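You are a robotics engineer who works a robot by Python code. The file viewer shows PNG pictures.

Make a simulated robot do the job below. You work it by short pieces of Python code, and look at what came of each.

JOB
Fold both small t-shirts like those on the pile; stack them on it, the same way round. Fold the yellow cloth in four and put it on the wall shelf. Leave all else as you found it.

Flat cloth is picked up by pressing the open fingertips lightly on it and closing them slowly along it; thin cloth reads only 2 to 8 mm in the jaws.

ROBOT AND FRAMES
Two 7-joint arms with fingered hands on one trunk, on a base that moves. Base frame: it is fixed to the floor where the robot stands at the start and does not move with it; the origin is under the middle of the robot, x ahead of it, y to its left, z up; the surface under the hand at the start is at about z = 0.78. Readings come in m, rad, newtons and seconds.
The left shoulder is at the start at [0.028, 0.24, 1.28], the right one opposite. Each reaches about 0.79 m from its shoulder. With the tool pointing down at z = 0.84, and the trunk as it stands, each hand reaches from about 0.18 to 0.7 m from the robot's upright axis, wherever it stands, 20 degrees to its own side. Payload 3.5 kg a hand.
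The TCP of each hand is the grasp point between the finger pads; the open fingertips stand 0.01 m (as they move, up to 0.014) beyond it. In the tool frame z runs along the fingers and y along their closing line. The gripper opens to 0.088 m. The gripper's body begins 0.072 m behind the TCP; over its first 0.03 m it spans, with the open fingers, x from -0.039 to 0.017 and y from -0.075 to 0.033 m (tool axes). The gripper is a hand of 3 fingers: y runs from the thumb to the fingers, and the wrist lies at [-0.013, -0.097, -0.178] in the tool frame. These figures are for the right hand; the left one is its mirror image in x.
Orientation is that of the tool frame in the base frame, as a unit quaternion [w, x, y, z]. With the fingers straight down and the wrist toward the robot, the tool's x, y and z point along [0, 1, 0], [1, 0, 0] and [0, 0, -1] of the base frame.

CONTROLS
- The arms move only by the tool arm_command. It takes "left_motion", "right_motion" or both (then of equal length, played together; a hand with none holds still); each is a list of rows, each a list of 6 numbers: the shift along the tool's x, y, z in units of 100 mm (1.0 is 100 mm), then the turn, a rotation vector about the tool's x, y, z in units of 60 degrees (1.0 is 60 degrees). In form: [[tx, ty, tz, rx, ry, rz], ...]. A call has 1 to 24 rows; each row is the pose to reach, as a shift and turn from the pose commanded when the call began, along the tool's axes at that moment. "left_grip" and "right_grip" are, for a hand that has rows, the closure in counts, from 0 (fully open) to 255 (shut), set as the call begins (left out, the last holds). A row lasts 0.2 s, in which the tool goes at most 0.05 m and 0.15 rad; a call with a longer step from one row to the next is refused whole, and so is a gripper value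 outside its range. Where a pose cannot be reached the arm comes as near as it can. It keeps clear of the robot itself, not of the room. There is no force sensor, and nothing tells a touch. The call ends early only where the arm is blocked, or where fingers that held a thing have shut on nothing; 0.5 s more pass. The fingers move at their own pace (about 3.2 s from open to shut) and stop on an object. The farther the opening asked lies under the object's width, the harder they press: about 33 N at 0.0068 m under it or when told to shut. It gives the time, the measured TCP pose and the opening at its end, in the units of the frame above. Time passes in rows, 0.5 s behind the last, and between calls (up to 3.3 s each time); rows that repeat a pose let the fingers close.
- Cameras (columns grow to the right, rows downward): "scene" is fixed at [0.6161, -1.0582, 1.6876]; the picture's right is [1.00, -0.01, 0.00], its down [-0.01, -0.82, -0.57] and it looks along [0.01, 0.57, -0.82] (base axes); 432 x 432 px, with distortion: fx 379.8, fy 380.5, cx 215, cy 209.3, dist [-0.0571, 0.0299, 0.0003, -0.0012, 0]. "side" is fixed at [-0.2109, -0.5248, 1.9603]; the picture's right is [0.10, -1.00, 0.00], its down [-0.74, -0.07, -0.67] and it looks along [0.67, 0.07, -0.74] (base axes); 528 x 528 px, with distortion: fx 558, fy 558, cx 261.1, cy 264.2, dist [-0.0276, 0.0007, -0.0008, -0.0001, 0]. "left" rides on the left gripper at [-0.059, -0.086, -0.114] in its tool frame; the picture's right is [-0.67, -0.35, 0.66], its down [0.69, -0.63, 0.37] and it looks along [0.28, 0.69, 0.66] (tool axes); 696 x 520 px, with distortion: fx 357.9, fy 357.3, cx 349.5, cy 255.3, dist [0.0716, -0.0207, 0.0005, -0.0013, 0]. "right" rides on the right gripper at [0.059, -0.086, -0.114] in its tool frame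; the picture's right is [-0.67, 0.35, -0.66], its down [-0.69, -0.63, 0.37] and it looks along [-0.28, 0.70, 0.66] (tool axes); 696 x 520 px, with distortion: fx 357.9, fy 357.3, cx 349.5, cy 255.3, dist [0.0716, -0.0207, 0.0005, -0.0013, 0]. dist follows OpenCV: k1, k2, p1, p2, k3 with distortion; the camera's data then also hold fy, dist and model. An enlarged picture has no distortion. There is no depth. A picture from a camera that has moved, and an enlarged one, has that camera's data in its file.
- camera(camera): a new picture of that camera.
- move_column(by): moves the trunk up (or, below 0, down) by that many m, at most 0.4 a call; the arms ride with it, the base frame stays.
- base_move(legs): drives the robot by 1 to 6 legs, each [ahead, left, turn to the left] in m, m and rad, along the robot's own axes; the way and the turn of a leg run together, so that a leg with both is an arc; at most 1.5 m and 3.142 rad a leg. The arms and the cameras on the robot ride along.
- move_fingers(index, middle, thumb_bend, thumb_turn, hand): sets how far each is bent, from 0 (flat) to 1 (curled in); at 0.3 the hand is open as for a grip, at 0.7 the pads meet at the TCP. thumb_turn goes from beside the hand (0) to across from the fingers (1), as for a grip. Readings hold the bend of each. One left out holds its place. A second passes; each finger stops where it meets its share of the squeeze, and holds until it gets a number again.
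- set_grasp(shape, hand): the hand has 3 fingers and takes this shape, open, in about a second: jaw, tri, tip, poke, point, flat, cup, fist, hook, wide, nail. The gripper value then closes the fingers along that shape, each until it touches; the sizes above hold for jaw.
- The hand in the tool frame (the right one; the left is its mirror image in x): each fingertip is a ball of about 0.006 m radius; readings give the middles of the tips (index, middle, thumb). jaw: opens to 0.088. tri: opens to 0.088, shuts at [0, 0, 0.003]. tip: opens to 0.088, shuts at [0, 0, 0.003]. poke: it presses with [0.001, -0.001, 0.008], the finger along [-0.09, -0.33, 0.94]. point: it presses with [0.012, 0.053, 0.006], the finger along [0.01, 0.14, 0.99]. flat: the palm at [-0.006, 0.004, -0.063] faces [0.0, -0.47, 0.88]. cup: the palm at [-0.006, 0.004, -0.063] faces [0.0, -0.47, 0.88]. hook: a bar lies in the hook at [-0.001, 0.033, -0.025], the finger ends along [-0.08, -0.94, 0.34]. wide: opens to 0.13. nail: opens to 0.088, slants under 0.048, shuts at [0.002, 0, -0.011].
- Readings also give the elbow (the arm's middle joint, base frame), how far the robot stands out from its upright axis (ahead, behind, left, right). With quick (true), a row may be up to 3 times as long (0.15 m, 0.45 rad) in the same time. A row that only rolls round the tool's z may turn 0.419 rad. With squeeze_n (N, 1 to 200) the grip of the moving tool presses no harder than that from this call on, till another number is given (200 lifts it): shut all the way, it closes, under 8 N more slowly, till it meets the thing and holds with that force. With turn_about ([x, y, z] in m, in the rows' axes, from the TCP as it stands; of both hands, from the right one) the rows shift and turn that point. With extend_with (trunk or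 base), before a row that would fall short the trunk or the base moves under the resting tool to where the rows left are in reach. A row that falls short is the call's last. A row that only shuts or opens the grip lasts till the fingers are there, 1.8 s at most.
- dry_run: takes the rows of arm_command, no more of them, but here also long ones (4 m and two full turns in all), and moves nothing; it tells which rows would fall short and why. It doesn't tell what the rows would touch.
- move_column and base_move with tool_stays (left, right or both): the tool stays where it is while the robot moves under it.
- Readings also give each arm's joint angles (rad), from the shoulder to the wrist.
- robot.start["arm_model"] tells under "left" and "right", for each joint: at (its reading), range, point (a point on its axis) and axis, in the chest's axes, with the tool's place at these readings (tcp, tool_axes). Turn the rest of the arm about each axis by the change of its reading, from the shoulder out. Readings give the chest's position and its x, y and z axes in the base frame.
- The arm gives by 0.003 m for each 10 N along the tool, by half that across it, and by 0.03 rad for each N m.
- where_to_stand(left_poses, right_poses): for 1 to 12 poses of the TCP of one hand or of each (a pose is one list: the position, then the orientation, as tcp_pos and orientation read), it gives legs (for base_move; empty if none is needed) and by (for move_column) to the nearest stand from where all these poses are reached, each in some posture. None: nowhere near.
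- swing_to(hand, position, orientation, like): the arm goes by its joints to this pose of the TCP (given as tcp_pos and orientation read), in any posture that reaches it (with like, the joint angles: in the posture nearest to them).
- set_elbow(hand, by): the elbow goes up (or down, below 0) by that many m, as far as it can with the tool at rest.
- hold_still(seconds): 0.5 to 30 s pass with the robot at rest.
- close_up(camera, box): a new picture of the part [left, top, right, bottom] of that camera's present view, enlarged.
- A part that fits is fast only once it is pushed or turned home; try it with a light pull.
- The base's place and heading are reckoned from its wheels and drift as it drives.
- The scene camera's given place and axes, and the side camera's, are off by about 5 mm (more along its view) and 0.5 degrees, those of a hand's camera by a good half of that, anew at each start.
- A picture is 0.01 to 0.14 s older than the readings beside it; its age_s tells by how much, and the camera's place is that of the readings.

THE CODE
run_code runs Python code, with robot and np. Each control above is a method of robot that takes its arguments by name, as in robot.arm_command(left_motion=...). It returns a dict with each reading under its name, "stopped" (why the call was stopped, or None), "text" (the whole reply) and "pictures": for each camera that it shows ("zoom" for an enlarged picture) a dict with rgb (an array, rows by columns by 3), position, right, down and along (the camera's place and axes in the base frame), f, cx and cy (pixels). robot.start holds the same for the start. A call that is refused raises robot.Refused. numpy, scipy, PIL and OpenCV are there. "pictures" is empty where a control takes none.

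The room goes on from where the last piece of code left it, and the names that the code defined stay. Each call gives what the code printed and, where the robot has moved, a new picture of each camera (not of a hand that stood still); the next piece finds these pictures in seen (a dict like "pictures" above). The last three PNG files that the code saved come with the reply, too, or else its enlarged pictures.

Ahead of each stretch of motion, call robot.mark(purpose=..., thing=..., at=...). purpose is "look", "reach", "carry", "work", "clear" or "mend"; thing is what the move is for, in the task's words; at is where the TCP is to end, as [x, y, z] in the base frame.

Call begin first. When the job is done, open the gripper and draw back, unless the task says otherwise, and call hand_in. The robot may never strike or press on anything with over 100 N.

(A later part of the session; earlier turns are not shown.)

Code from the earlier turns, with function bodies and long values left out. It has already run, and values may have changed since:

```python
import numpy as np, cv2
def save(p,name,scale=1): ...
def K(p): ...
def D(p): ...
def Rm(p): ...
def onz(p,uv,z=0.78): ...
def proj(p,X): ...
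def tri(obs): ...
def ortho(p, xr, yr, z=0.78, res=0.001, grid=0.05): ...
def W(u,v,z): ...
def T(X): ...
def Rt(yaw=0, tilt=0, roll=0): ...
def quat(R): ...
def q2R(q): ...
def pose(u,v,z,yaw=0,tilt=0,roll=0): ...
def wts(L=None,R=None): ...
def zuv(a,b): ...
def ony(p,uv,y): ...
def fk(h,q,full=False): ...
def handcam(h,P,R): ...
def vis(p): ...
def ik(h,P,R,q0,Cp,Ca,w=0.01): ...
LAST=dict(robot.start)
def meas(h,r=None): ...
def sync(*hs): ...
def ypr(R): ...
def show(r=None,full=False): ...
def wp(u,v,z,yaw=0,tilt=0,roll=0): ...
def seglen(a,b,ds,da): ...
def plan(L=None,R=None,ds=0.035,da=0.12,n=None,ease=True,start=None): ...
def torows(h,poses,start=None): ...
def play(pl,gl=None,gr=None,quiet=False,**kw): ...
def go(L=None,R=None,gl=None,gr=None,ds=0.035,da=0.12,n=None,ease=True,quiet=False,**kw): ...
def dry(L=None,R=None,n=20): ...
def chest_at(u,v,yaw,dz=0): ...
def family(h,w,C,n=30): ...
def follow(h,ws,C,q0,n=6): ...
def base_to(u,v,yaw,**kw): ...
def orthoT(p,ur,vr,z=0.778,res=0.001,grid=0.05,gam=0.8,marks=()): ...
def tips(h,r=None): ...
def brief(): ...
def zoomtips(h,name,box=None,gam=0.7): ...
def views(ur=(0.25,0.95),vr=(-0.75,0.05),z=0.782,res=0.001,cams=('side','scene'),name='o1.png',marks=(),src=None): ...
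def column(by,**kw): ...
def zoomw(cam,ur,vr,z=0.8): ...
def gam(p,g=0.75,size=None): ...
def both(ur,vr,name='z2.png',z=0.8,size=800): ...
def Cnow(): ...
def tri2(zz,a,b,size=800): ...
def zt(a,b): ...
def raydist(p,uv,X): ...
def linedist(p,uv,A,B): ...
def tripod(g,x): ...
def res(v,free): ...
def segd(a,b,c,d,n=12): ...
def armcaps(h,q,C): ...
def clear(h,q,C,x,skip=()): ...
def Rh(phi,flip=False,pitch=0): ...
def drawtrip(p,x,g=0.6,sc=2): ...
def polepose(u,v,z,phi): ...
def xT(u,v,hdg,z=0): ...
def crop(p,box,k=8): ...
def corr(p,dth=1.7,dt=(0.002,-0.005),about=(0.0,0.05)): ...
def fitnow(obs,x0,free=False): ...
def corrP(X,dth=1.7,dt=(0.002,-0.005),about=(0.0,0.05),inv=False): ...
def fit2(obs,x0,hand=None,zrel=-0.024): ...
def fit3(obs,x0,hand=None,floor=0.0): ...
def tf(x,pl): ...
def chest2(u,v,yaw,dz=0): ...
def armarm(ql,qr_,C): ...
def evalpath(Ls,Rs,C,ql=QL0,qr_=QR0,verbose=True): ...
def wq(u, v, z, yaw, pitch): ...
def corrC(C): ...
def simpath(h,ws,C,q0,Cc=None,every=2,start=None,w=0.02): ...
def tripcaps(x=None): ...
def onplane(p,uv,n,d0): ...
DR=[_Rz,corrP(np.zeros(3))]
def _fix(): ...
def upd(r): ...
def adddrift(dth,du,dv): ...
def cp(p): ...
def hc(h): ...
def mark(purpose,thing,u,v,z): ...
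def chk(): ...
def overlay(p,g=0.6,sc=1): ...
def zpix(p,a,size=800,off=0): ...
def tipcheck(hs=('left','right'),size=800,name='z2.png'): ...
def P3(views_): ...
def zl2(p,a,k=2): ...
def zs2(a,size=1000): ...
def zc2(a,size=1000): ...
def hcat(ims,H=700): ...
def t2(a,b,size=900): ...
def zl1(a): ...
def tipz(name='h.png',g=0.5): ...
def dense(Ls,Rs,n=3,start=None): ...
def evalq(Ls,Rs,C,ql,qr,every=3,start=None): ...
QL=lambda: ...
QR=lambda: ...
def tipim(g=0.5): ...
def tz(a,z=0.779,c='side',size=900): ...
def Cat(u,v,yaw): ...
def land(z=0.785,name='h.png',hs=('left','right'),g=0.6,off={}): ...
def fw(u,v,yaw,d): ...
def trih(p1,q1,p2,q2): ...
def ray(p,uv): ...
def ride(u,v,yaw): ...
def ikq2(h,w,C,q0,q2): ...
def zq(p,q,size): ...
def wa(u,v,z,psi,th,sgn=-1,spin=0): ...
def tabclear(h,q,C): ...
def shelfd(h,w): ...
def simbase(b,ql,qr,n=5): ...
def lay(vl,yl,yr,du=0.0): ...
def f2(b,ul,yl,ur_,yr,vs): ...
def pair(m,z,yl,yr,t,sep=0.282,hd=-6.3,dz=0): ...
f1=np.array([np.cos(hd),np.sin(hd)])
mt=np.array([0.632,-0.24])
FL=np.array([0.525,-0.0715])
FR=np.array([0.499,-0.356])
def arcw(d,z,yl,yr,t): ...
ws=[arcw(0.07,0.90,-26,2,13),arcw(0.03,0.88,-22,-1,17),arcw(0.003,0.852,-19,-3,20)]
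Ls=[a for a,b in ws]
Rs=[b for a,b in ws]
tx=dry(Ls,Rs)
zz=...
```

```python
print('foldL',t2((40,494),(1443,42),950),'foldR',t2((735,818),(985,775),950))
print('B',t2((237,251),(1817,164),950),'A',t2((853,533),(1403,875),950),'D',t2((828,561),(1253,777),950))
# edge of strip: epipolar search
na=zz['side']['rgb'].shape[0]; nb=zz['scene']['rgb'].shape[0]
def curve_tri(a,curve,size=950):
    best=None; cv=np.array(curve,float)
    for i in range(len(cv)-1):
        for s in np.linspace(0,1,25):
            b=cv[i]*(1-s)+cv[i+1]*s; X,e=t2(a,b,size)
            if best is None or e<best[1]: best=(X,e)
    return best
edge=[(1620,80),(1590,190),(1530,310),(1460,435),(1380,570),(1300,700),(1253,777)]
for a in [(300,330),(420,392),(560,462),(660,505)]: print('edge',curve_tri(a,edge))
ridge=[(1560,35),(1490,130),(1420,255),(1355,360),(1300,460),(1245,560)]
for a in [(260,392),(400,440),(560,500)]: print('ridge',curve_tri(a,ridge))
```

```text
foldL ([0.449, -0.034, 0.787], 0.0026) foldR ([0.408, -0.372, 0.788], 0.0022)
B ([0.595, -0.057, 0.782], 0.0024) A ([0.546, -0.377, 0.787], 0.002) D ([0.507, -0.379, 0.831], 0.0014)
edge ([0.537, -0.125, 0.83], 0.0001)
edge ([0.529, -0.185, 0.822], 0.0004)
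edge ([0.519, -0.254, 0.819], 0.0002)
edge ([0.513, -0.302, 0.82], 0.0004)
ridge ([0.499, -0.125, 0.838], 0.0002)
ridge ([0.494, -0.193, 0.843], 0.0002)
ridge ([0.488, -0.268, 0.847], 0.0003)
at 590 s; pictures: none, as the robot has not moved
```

```python
mark('mend','yellow cloth',0.375,-0.335,0.89)
hd=np.radians(-8.5); f1=np.array([np.cos(hd),np.sin(hd)])
FL=np.array([0.533,-0.069]); FR=np.array([0.4925,-0.351])
ws=[arcw(0.04,0.888,-23,-1,16),arcw(0.08,0.913,-27,2,12),arcw(0.102,0.902,-29,3,10),arcw(0.122,0.884,-31,4,9)]
Ls=[a for a,b in ws];Rs=[b for a,b in ws]
evalq(Ls,Rs,Cnow(),np.array(LAST['left_joint angles']),np.array(LAST['right_joint angles']))
tx=dry(Ls,Rs); print(tx[:60])
if tx.startswith('every'):
    r=go(Ls,Rs,ds=0.025); chk()
    zz=both((0.40,0.62),(-0.40,-0.03),z=0.79,size=950)
```

```text
L [ 0.5  -0.07  0.88] e0.000 [ 1.3  0.9 -1.6  2.2  0.6 -1.6  2.3] el [0.42 0.26 1.12] tab 0.15 | R [ 0.47 -0.35  0.88] e0.000 [ 0.3  0.5 -0.3  2.2  0.6 -1.5  0.8] el [ 0.08 -0.45  0.89] trip 0.13 tab 0.15 | aa 0.160 cam/cam
 L [ 0.48 -0.06  0.9 ] e0.000 [ 1.4  1.  -1.6  2.3  0.7 -1.6  2.2] el [0.42 0.27 1.14] tab 0.18 | R [ 0.44 -0.34  0.9 ] e0.000 [ 0.3  0.5 -0.2  2.3  0.8 -1.7  0.9] el [ 0.08 -0.46  0.9 ] trip 0.13 tab 0.18 | aa 0.168 cam/cam
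 L [ 0.44 -0.06  0.91] e0.000 [ 1.4  1.  -1.6  2.4  0.8 -1.6  2.2] el [0.42 0.28 1.15] tab 0.20 | R [ 0.4  -0.34  0.91] e0.000 [ 0.2  0.6 -0.2  2.4  0.9 -1.8  1. ] el [ 0.07 -0.47  0.9 ] trip 0.12 tab 0.20 | aa 0.177 cam/cam
 L [ 0.41 -0.05  0.88] e0.000 [ 1.4  1.  -1.7  2.5  0.8 -1.6  2.2] el [0.42 0.28 1.13] tab 0.18 | R [ 0.37 -0.33  0.88] e0.000 [ 0.1  0.6 -0.2  2.5  0.9 -1.7  0.9] el [ 0.03 -0.47  0.9 ] trip 0.10 tab 0.19 | aa 0.184 cam/cam
every row is in reach
left fingertips at the last pose, as n
t 591.6 stopped: None
  left uvz [ 0.4122 -0.0514  0.8842] ypr [-31.    9.2  -0. ] w 0.0 cmd-meas [ 0.0001  0.0004 -0.0002] elbow [0.42 0.28 1.13] q [1.36, 0.99, -1.66, 2.49, 0.75, -1.63, 2.22]
  right uvz [ 0.3713 -0.3324  0.8842] ypr [ 4.2  9.2 -0.2] w 0.0 cmd-meas [ 0.0005 -0.0006 -0.0002] elbow [ 0.03 -0.46  0.89] q [0.14, 0.55, -0.22, 2.47, 0.9, -1.78, 0.93]
  base [ 0.024 -0.062] -11.8 chest [ 0.038 -0.066  1.157] out [0.43, 0.26, 0.48, 0.46] trunk [-0.234, 0.221]
trip R (np.float64(0.108), 'fore0') L (np.float64(0.597), 'cam5') tab 0.181 0.189 aa (np.float64(0.18350834504980357), 'cam/cam')
at 592 s; pictures: scene, right, left, side, z2.png
```

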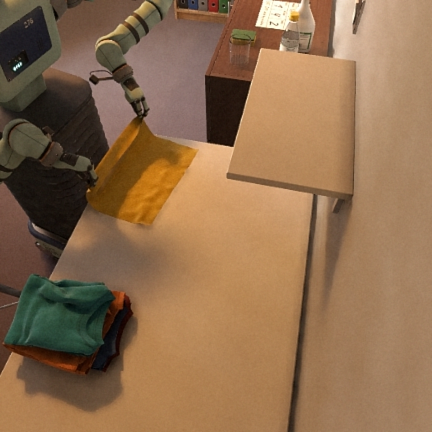

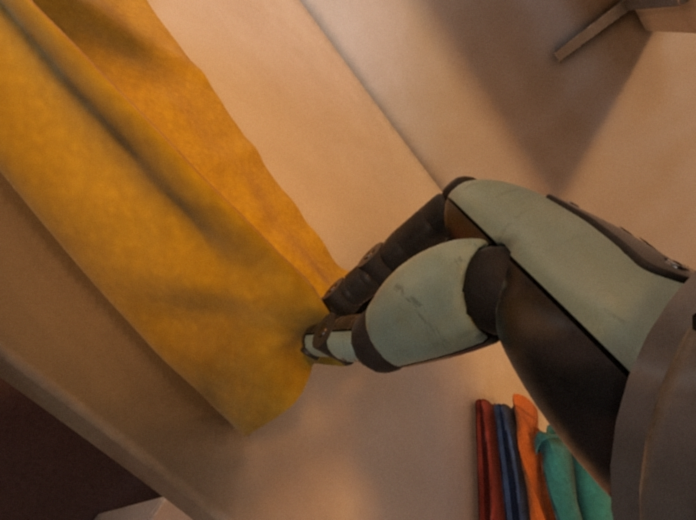

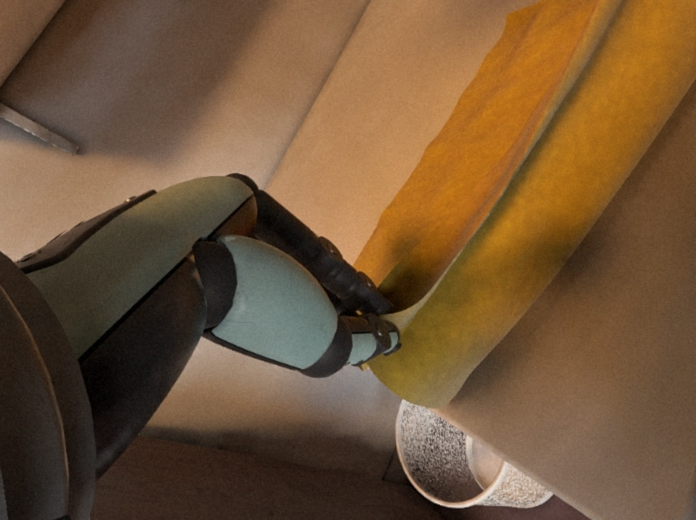

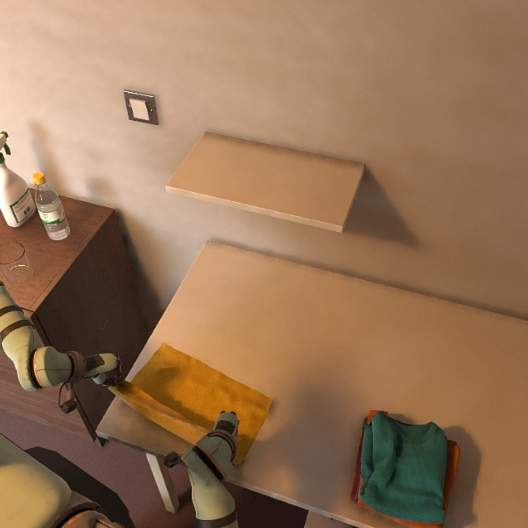

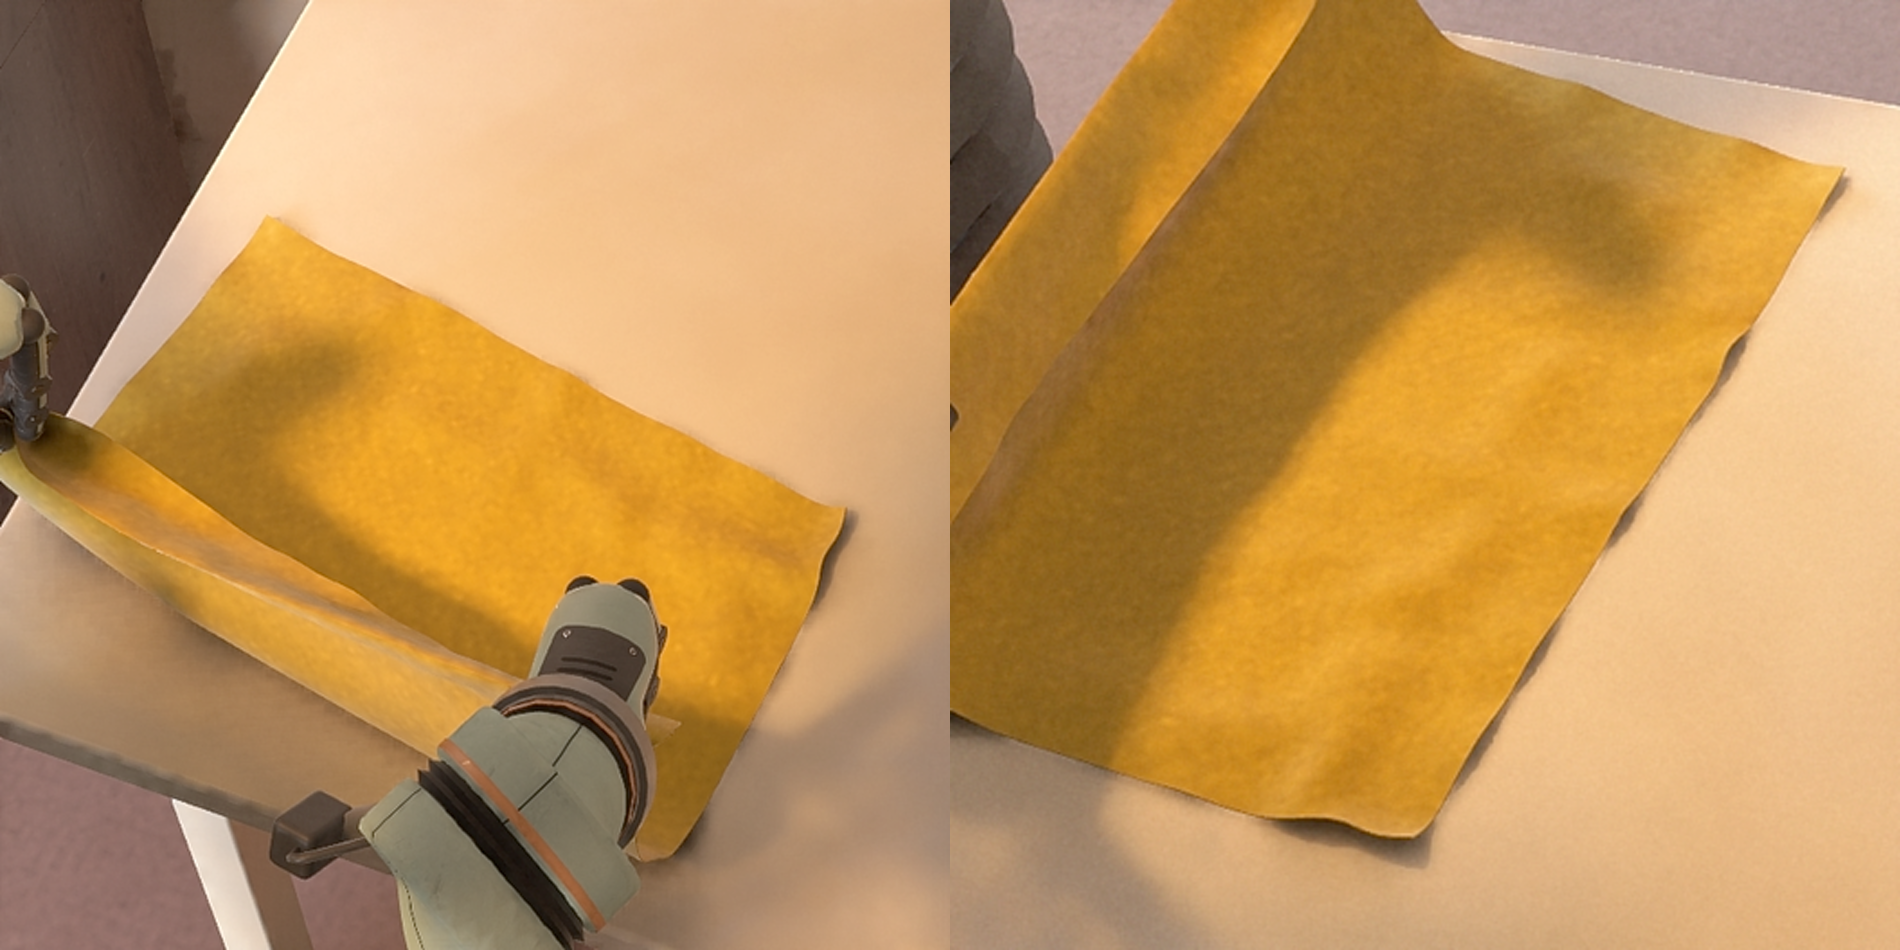

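```python
print('B',t2((268,216),(1845,168),950),'A',t2((846,507),(1414,836),950))
n_=zz['side']['rgb'].shape[0]
for px in [(95,428),(180,325),(683,845),(790,650)]: print(T(onz(zz['side'],(np.array(px)+.5)*n_/950-.5,0.776)).round(3))
src=views((0.28,0.7),(-0.48,0.03),0.776,0.00055)
```

```text
B ([0.601, -0.057, 0.782], 0.0024) A ([0.54, -0.373, 0.788], 0.0017)
[ 0.467 -0.035  0.776]
[ 0.529 -0.047  0.776]
[ 0.372 -0.359  0.776]
[ 0.468 -0.373  0.776]
at 592 s; pictures: o1.png
```

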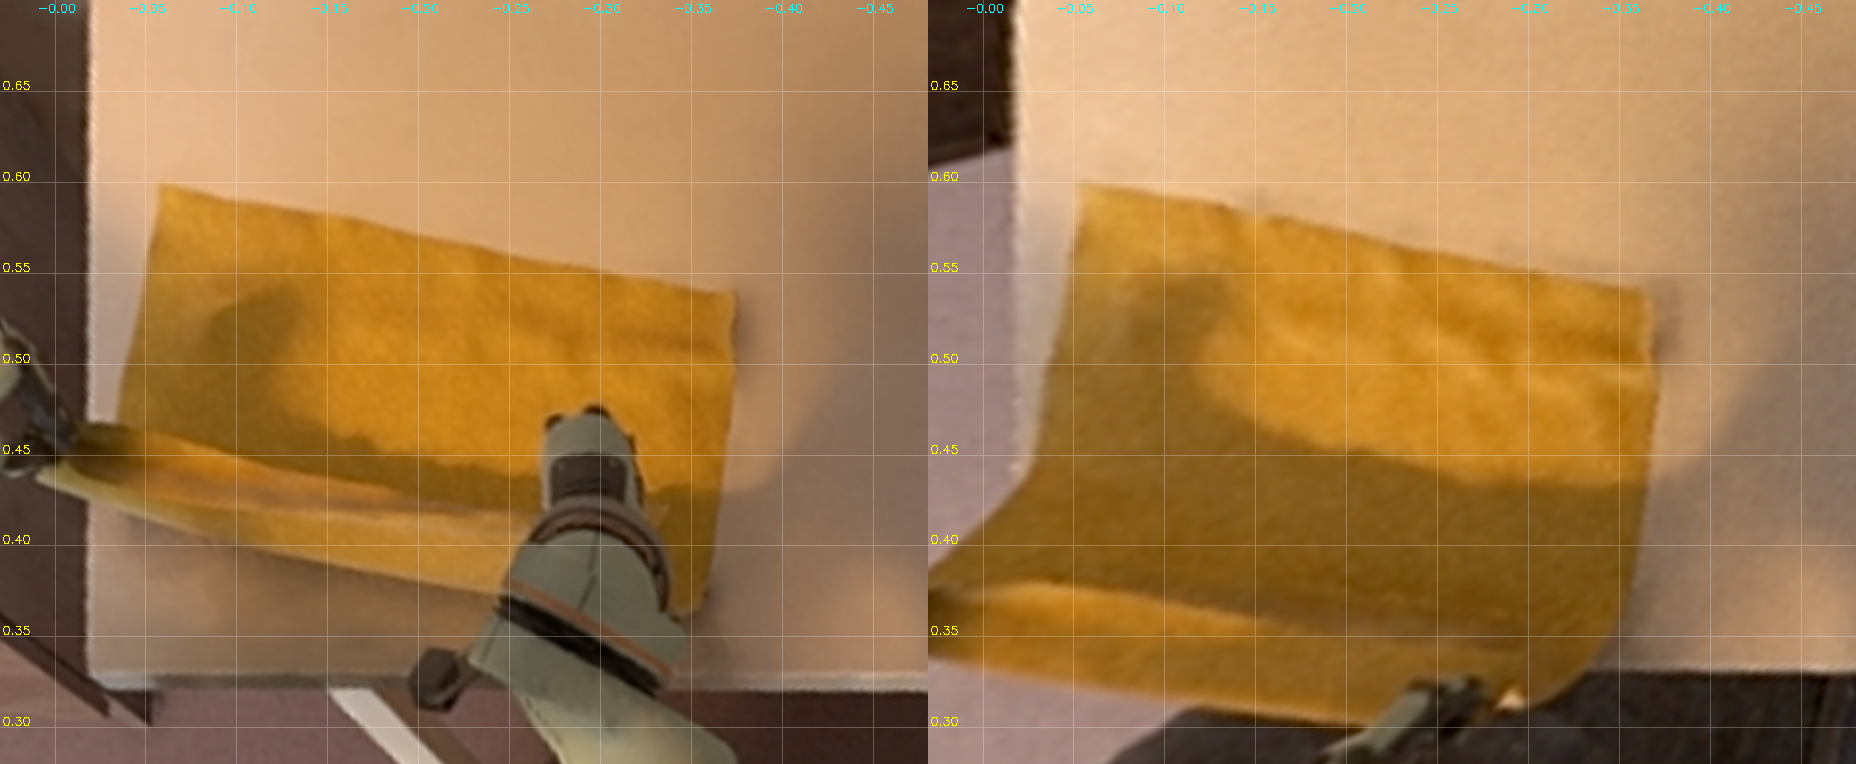

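```python
mark('work','yellow cloth',0.487,-0.342,0.795)
hd=np.radians(-11.5); f1=np.array([np.cos(hd),np.sin(hd)])
FL=np.array([0.540,-0.064]); FR=np.array([0.4865,-0.343])
ws=[arcw(0.09,0.881,-29,1,13),arcw(0.055,0.865,-26,-2,18),arcw(0.028,0.847,-23,-5,22),arcw(0.012,0.832,-22,-7,24)]
Ls=[a for a,b in ws];Rs=[b for a,b in ws]
evalq(Ls,Rs,Cnow(),np.array(LAST['left_joint angles']),np.array(LAST['right_joint angles']))
tx=dry(Ls,Rs); print(tx[:60])
if tx.startswith('every'):
    r=go(Ls,Rs,ds=0.025); chk()
    zz=both((0.40,0.62),(-0.40,-0.03),z=0.79,size=950)
```

```text
L [ 0.45 -0.05  0.88] e0.000 [ 1.4  1.  -1.7  2.4  0.7 -1.5  2.2] el [0.42 0.29 1.13] tab 0.17 | R [ 0.39 -0.33  0.88] e0.000 [ 0.2  0.5 -0.3  2.4  0.8 -1.7  0.9] el [ 0.04 -0.45  0.89] trip 0.12 tab 0.17 | aa 0.178 cam/cam
 L [ 0.48 -0.05  0.87] e0.000 [ 1.3  1.  -1.7  2.3  0.5 -1.5  2.2] el [0.41 0.29 1.12] tab 0.15 | R [ 0.42 -0.33  0.87] e0.000 [ 0.2  0.5 -0.3  2.3  0.6 -1.5  0.9] el [ 0.04 -0.44  0.88] trip 0.12 tab 0.15 | aa 0.170 cam/cam
 L [ 0.5  -0.06  0.85] e0.000 [ 1.3  0.9 -1.7  2.2  0.4 -1.5  2.2] el [0.42 0.28 1.1 ] tab 0.12 | R [ 0.45 -0.34  0.85] e0.000 [ 0.2  0.5 -0.3  2.2  0.4 -1.3  0.9] el [ 0.05 -0.44  0.88] trip 0.13 tab 0.12 | aa 0.160 cam/cam
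 L [ 0.53 -0.06  0.83] e0.000 [ 1.2  0.9 -1.7  2.1  0.3 -1.5  2.3] el [0.41 0.27 1.08] tab 0.10 | R [ 0.47 -0.34  0.83] e0.000 [ 0.2  0.4 -0.4  2.1  0.2 -1.2  0.9] el [ 0.05 -0.42  0.87] trip 0.14 tab 0.10 | aa 0.150 cam/cam
every row is in reach
left fingertips at the last pose, as n
t 593.7 stopped: None
  left uvz [ 0.5281 -0.0618  0.832 ] ypr [-22.3  24.    0.2] w 0.0 cmd-meas [0.0001 0.0002 0.    ] elbow [0.41 0.27 1.08] q [1.22, 0.9, -1.66, 2.08, 0.31, -1.47, 2.28]
  right uvz [ 0.4737 -0.3393  0.8325] ypr [-6.7 24.1 -0.2] w 0.0 cmd-meas [ 0.001  -0.0013 -0.0005] elbow [ 0.05 -0.42  0.87] q [0.18, 0.4, -0.35, 2.09, 0.24, -1.18, 0.87]
  base [ 0.024 -0.062] -11.8 chest [ 0.038 -0.066  1.157] out [0.52, 0.26, 0.47, 0.42] trunk [-0.234, 0.221]
trip R (np.float64(0.146), 'fore0') L (np.float64(0.633), 'cam0') tab 0.097 0.097 aa (np.float64(0.1496323436305696), 'cam/cam')
at 594 s; pictures: scene, right, left, side, z2.png
```

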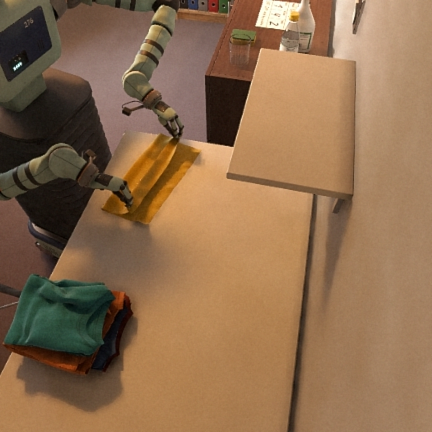

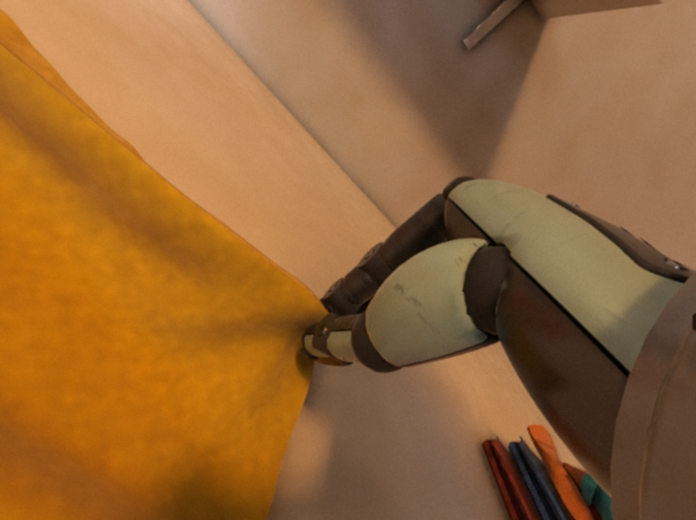

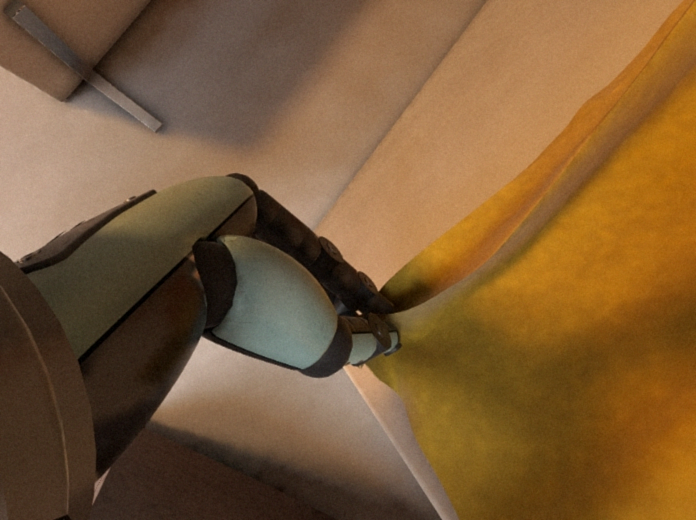

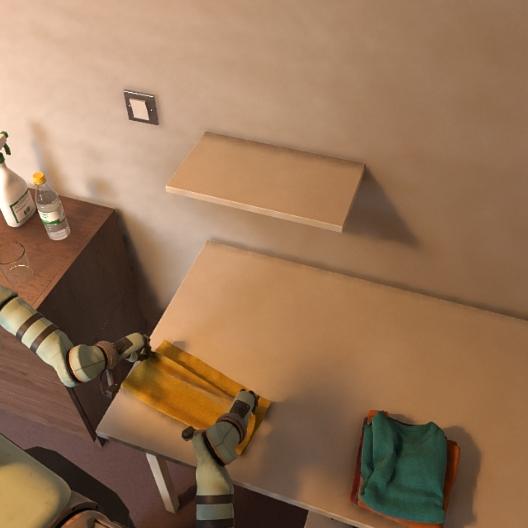

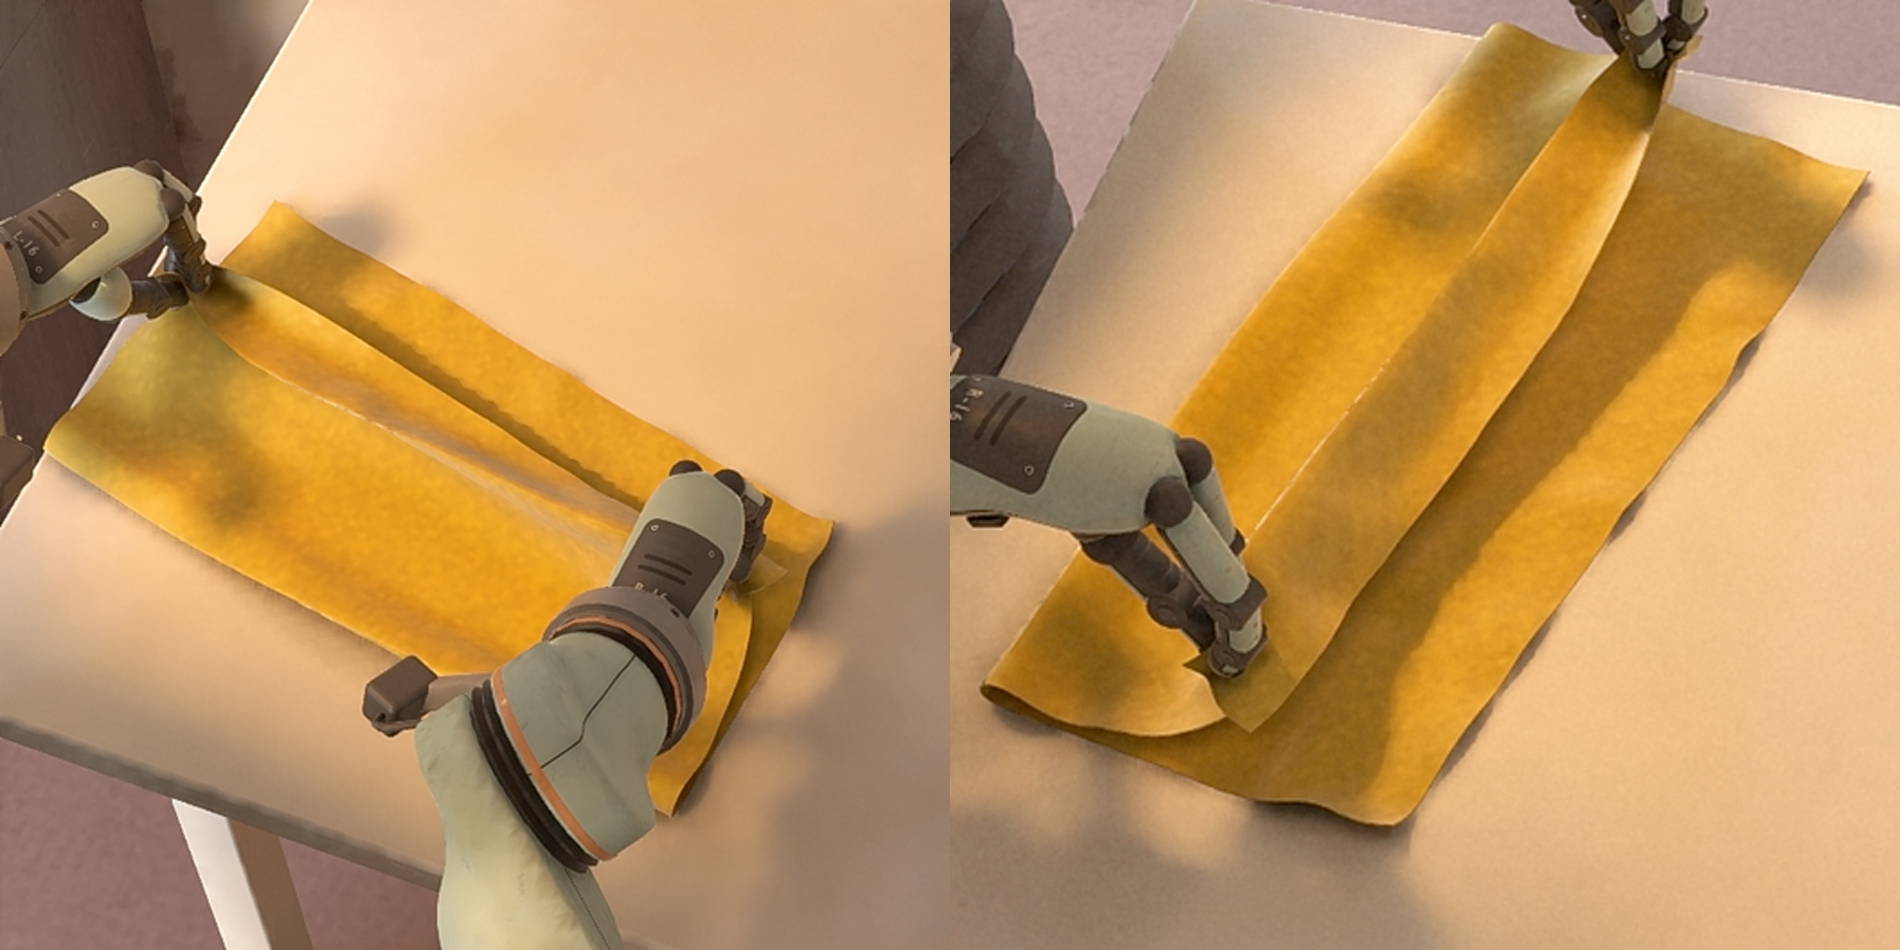

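```python
print('foldL',t2((46,440),(1494,24),950),'foldR',t2((670,812),(983,687),950))
print('B',t2((276,200),(1870,171),950),'A',t2((834,520),(1395,825),950),'D',t2((787,571),(1253,732),950))
print(DR)
```

```text
foldL ([0.454, -0.017, 0.787], 0.0018) foldR ([0.382, -0.348, 0.787], 0.0014)
B ([0.611, -0.057, 0.782], 0.0023) A ([0.532, -0.37, 0.787], 0.0017) D ([0.487, -0.364, 0.816], 0.0016)
[array([[ 0.9998477 , -0.01745241,  0.        ],
       [ 0.01745241,  0.9998477 ,  0.        ],
       [ 0.        ,  0.        ,  1.        ]]), array([-0.00231952, -0.00640994,  0.        ])]
at 594 s; pictures: none, as the robot has not moved
```

```python
hd=np.radians(-15.5); f1=np.array([np.cos(hd),np.sin(hd)])
FL=np.array([0.5535,-0.060]); FR=np.array([0.4855,-0.336])
ws=[arcw(0.006,0.815,-23,-10,16),arcw(0.0,0.800,-24,-12,6),arcw(0.0,0.792,-24,-12,1)]
Ls=[a for a,b in ws];Rs=[b for a,b in ws]
tx=dry(Ls,Rs); print(tx[:60])
if tx.startswith('every'):
    r=go(Ls,Rs,ds=0.025,da=0.13); chk()
    zz=both((0.40,0.62),(-0.40,-0.03),z=0.79,size=950)
```

```text
every row is in reach
left fingertips at the last pose, as n
t 595.6 stopped: None
  left uvz [ 0.5532 -0.0601  0.792 ] ypr [-24.2   1.   -0.2] w 0.0 cmd-meas [0.0003 0.0001 0.    ] elbow [0.43 0.23 1.13] q [1.43, 0.84, -1.77, 1.81, 0.78, -1.03, 1.91]
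  right uvz [ 0.4853 -0.3351  0.7926] ypr [-12.    1.2   0. ] w 0.0 cmd-meas [ 0.0002 -0.0009 -0.0006] elbow [ 0.12 -0.38  0.87] q [0.37, 0.23, -0.26, 1.87, 0.55, -1.68, 0.92]
  base [ 0.024 -0.062] -11.8 chest [ 0.039 -0.066  1.157] out [0.55, 0.26, 0.45, 0.36] trunk [-0.234, 0.221]
trip R (np.float64(0.171), 'upper5') L (np.float64(0.639), 'upper5') tab 0.100 0.099 aa (np.float64(0.13494344545138737), 'cam/cam')
at 596 s; pictures: scene, right, left, side, z2.png
```

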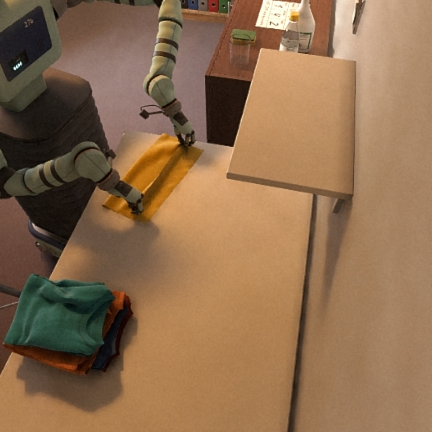

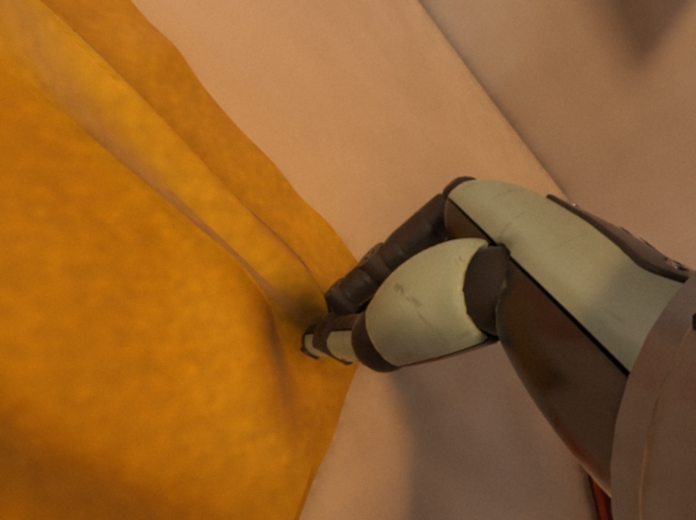

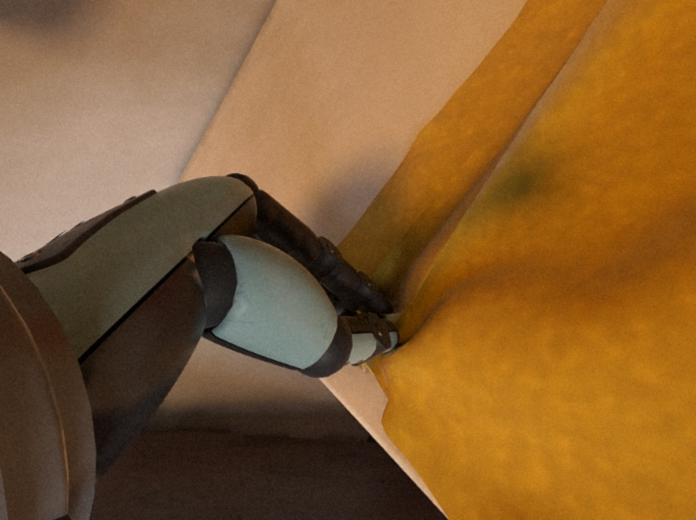

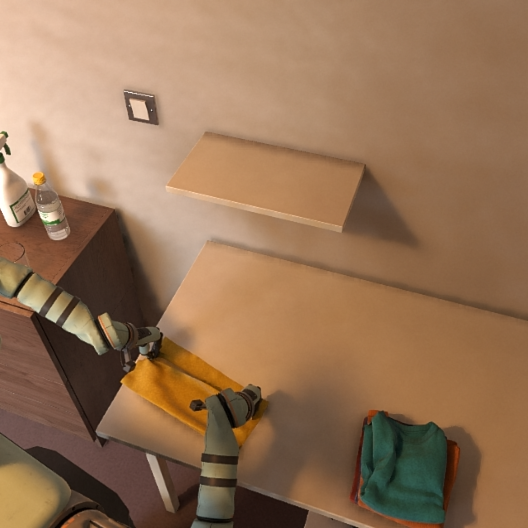

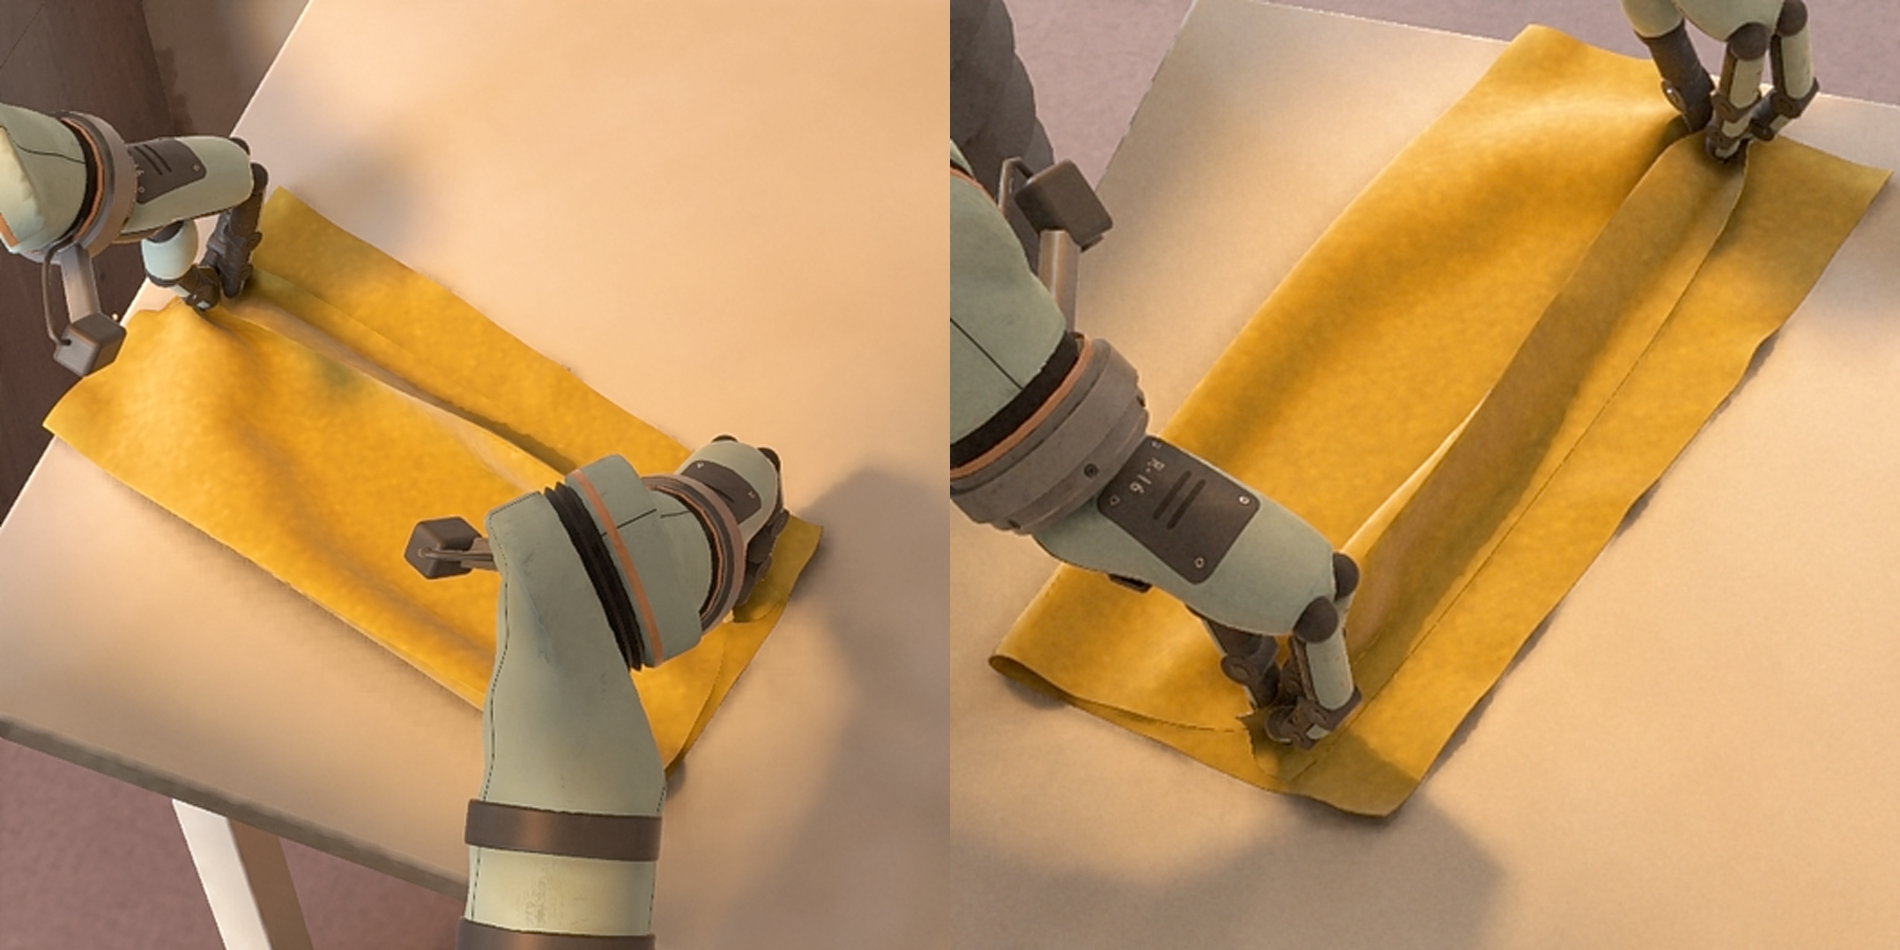

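```python
print('B',t2((281,186),(1891,171),950),'A',t2((823,526),(1388,815),950))
mark('clear','yellow cloth',0.50,-0.34,0.83)
GL=np.array(fw(*FL,-20,0.019)); GR=np.array(fw(*FR,-14,0.016))
r=go([wp(*GL,0.7912,-24,1)],[wp(*GR,0.7915,-12,0.5)],gl=138,gr=138,n=8,ease=False)
print(tips('left').round(4),tips('right').round(4))
zz=both((0.40,0.62),(-0.40,-0.03),z=0.79,size=950)
```

```text
B ([0.619, -0.056, 0.783], 0.0023) A ([0.528, -0.366, 0.786], 0.0016)
t 597.7 stopped: None
  left uvz [ 0.5715 -0.0665  0.7915] ypr [-24.2   1.   -0.2] w 0.0403 cmd-meas [-0.0001  0.     -0.0003] elbow [0.44 0.22 1.13] q [1.45, 0.8, -1.79, 1.72, 0.81, -0.96, 1.86]
  right uvz [ 0.5008 -0.3401  0.7908] ypr [-12.    0.6  -0.3] w 0.0259 cmd-meas [0.0002 0.0002 0.0007] elbow [ 0.13 -0.38  0.88] q [0.42, 0.24, -0.25, 1.8, 0.55, -1.66, 0.91]
  base [ 0.024 -0.062] -11.8 chest [ 0.038 -0.066  1.158] out [0.59, 0.26, 0.44, 0.36] trunk [-0.234, 0.221]
[[ 0.5926 -0.0821  0.7885]
 [ 0.599  -0.0686  0.787 ]
 [ 0.5465 -0.0556  0.7878]] [[ 0.5175 -0.3398  0.7884]
 [ 0.5163 -0.3524  0.7894]
 [ 0.4866 -0.336   0.7893]]
at 598 s; pictures: scene, right, left, side, z2.png
```

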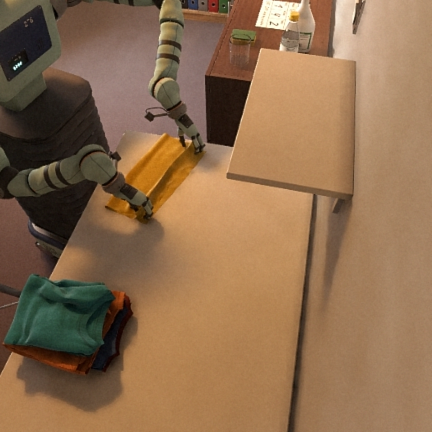

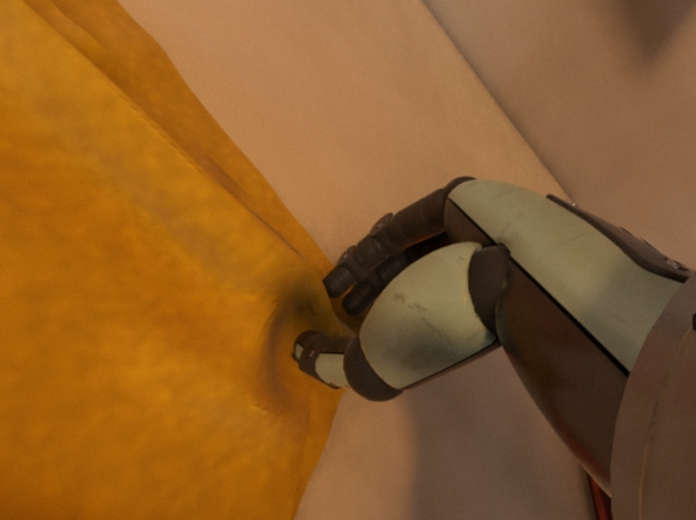

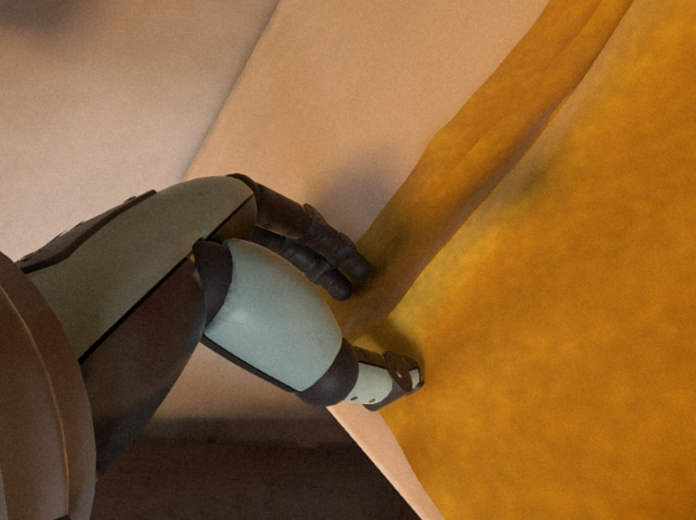

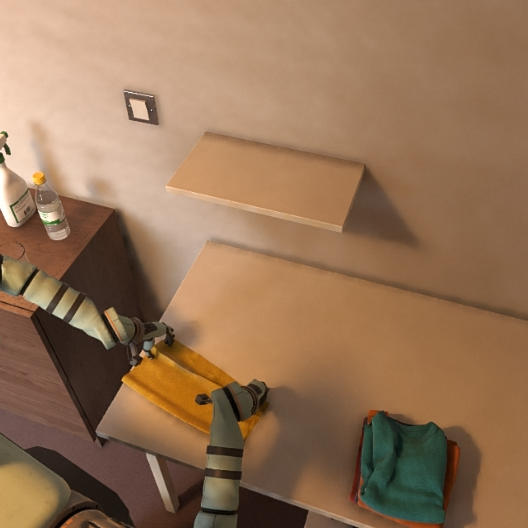

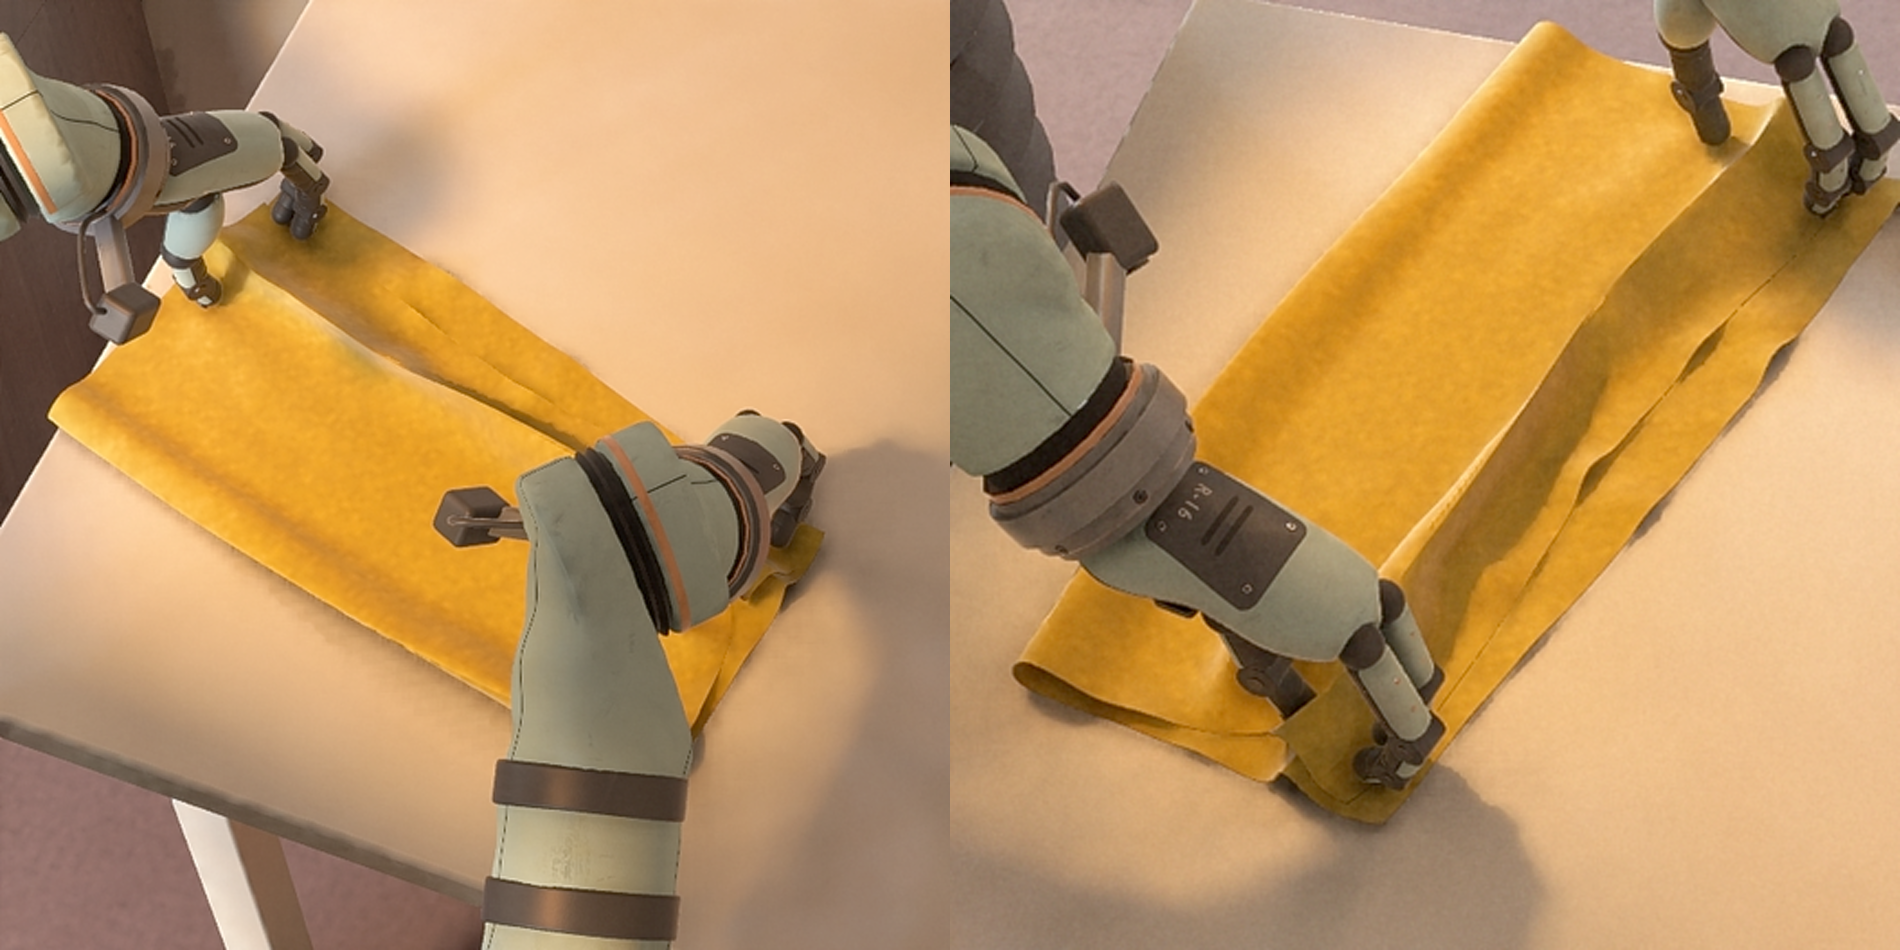

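```python
def off(P,yaw,d,z,y2,t=1): return wp(*fw(*P,yaw,d),z,y2,t)
Lr=[off(GL,-17,0.0,0.797,-24),off(GL,-17,0.004,0.799,-24),off(GL,-17,0.016,0.7995,-24),off(GL,-17,0.028,0.800,-24),off(GL,-17,0.038,0.803,-24),off(GL,-17,0.043,0.82,-24),off(GL,-17,0.043,0.845,-26),off(GL,-17,0.04,0.86,-28)]
Rr=[off(GR,-17,0.0,0.797,-12),off(GR,-17,0.004,0.799,-12),off(GR,-17,0.014,0.7995,-12),off(GR,-17,0.024,0.800,-12),off(GR,-17,0.032,0.803,-12),off(GR,-17,0.036,0.82,-12),off(GR,-17,0.034,0.845,-9),off(GR,-17,0.028,0.86,-6)]
r=play({'left':Lr,'right':Rr}); print(tips('left').round(4),tips('right').round(4))
zz=both((0.40,0.64),(-0.40,-0.02),z=0.79,size=950)
```

```text
t 599.8 stopped: None
  left uvz [ 0.6098 -0.0782  0.8601] ypr [-28.    1.1  -0.1] w 0.04 cmd-meas [-0.0002 -0.     -0.0001] elbow [0.44 0.21 1.18] q [1.63, 0.84, -1.81, 1.67, 1.05, -0.84, 1.6]
  right uvz [ 0.5273 -0.3478  0.8597] ypr [-5.7  1.   0. ] w 0.04 cmd-meas [ 0.0005 -0.0003  0.0003] elbow [ 0.18 -0.39  0.9 ] q [0.56, 0.24, -0.14, 1.82, 0.77, -1.85, 0.84]
  base [ 0.024 -0.062] -11.8 chest [ 0.039 -0.066  1.158] out [0.63, 0.26, 0.43, 0.35] trunk [-0.234, 0.221]
[[ 0.6299 -0.0951  0.8571]
 [ 0.6371 -0.0821  0.8557]
 [ 0.5856 -0.0656  0.8564]] [[ 0.5545 -0.3455  0.8574]
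 [ 0.5529 -0.3599  0.857 ]
 [ 0.5009 -0.345   0.8568]]
at 600 s; pictures: scene, right, left, side, z2.png
```

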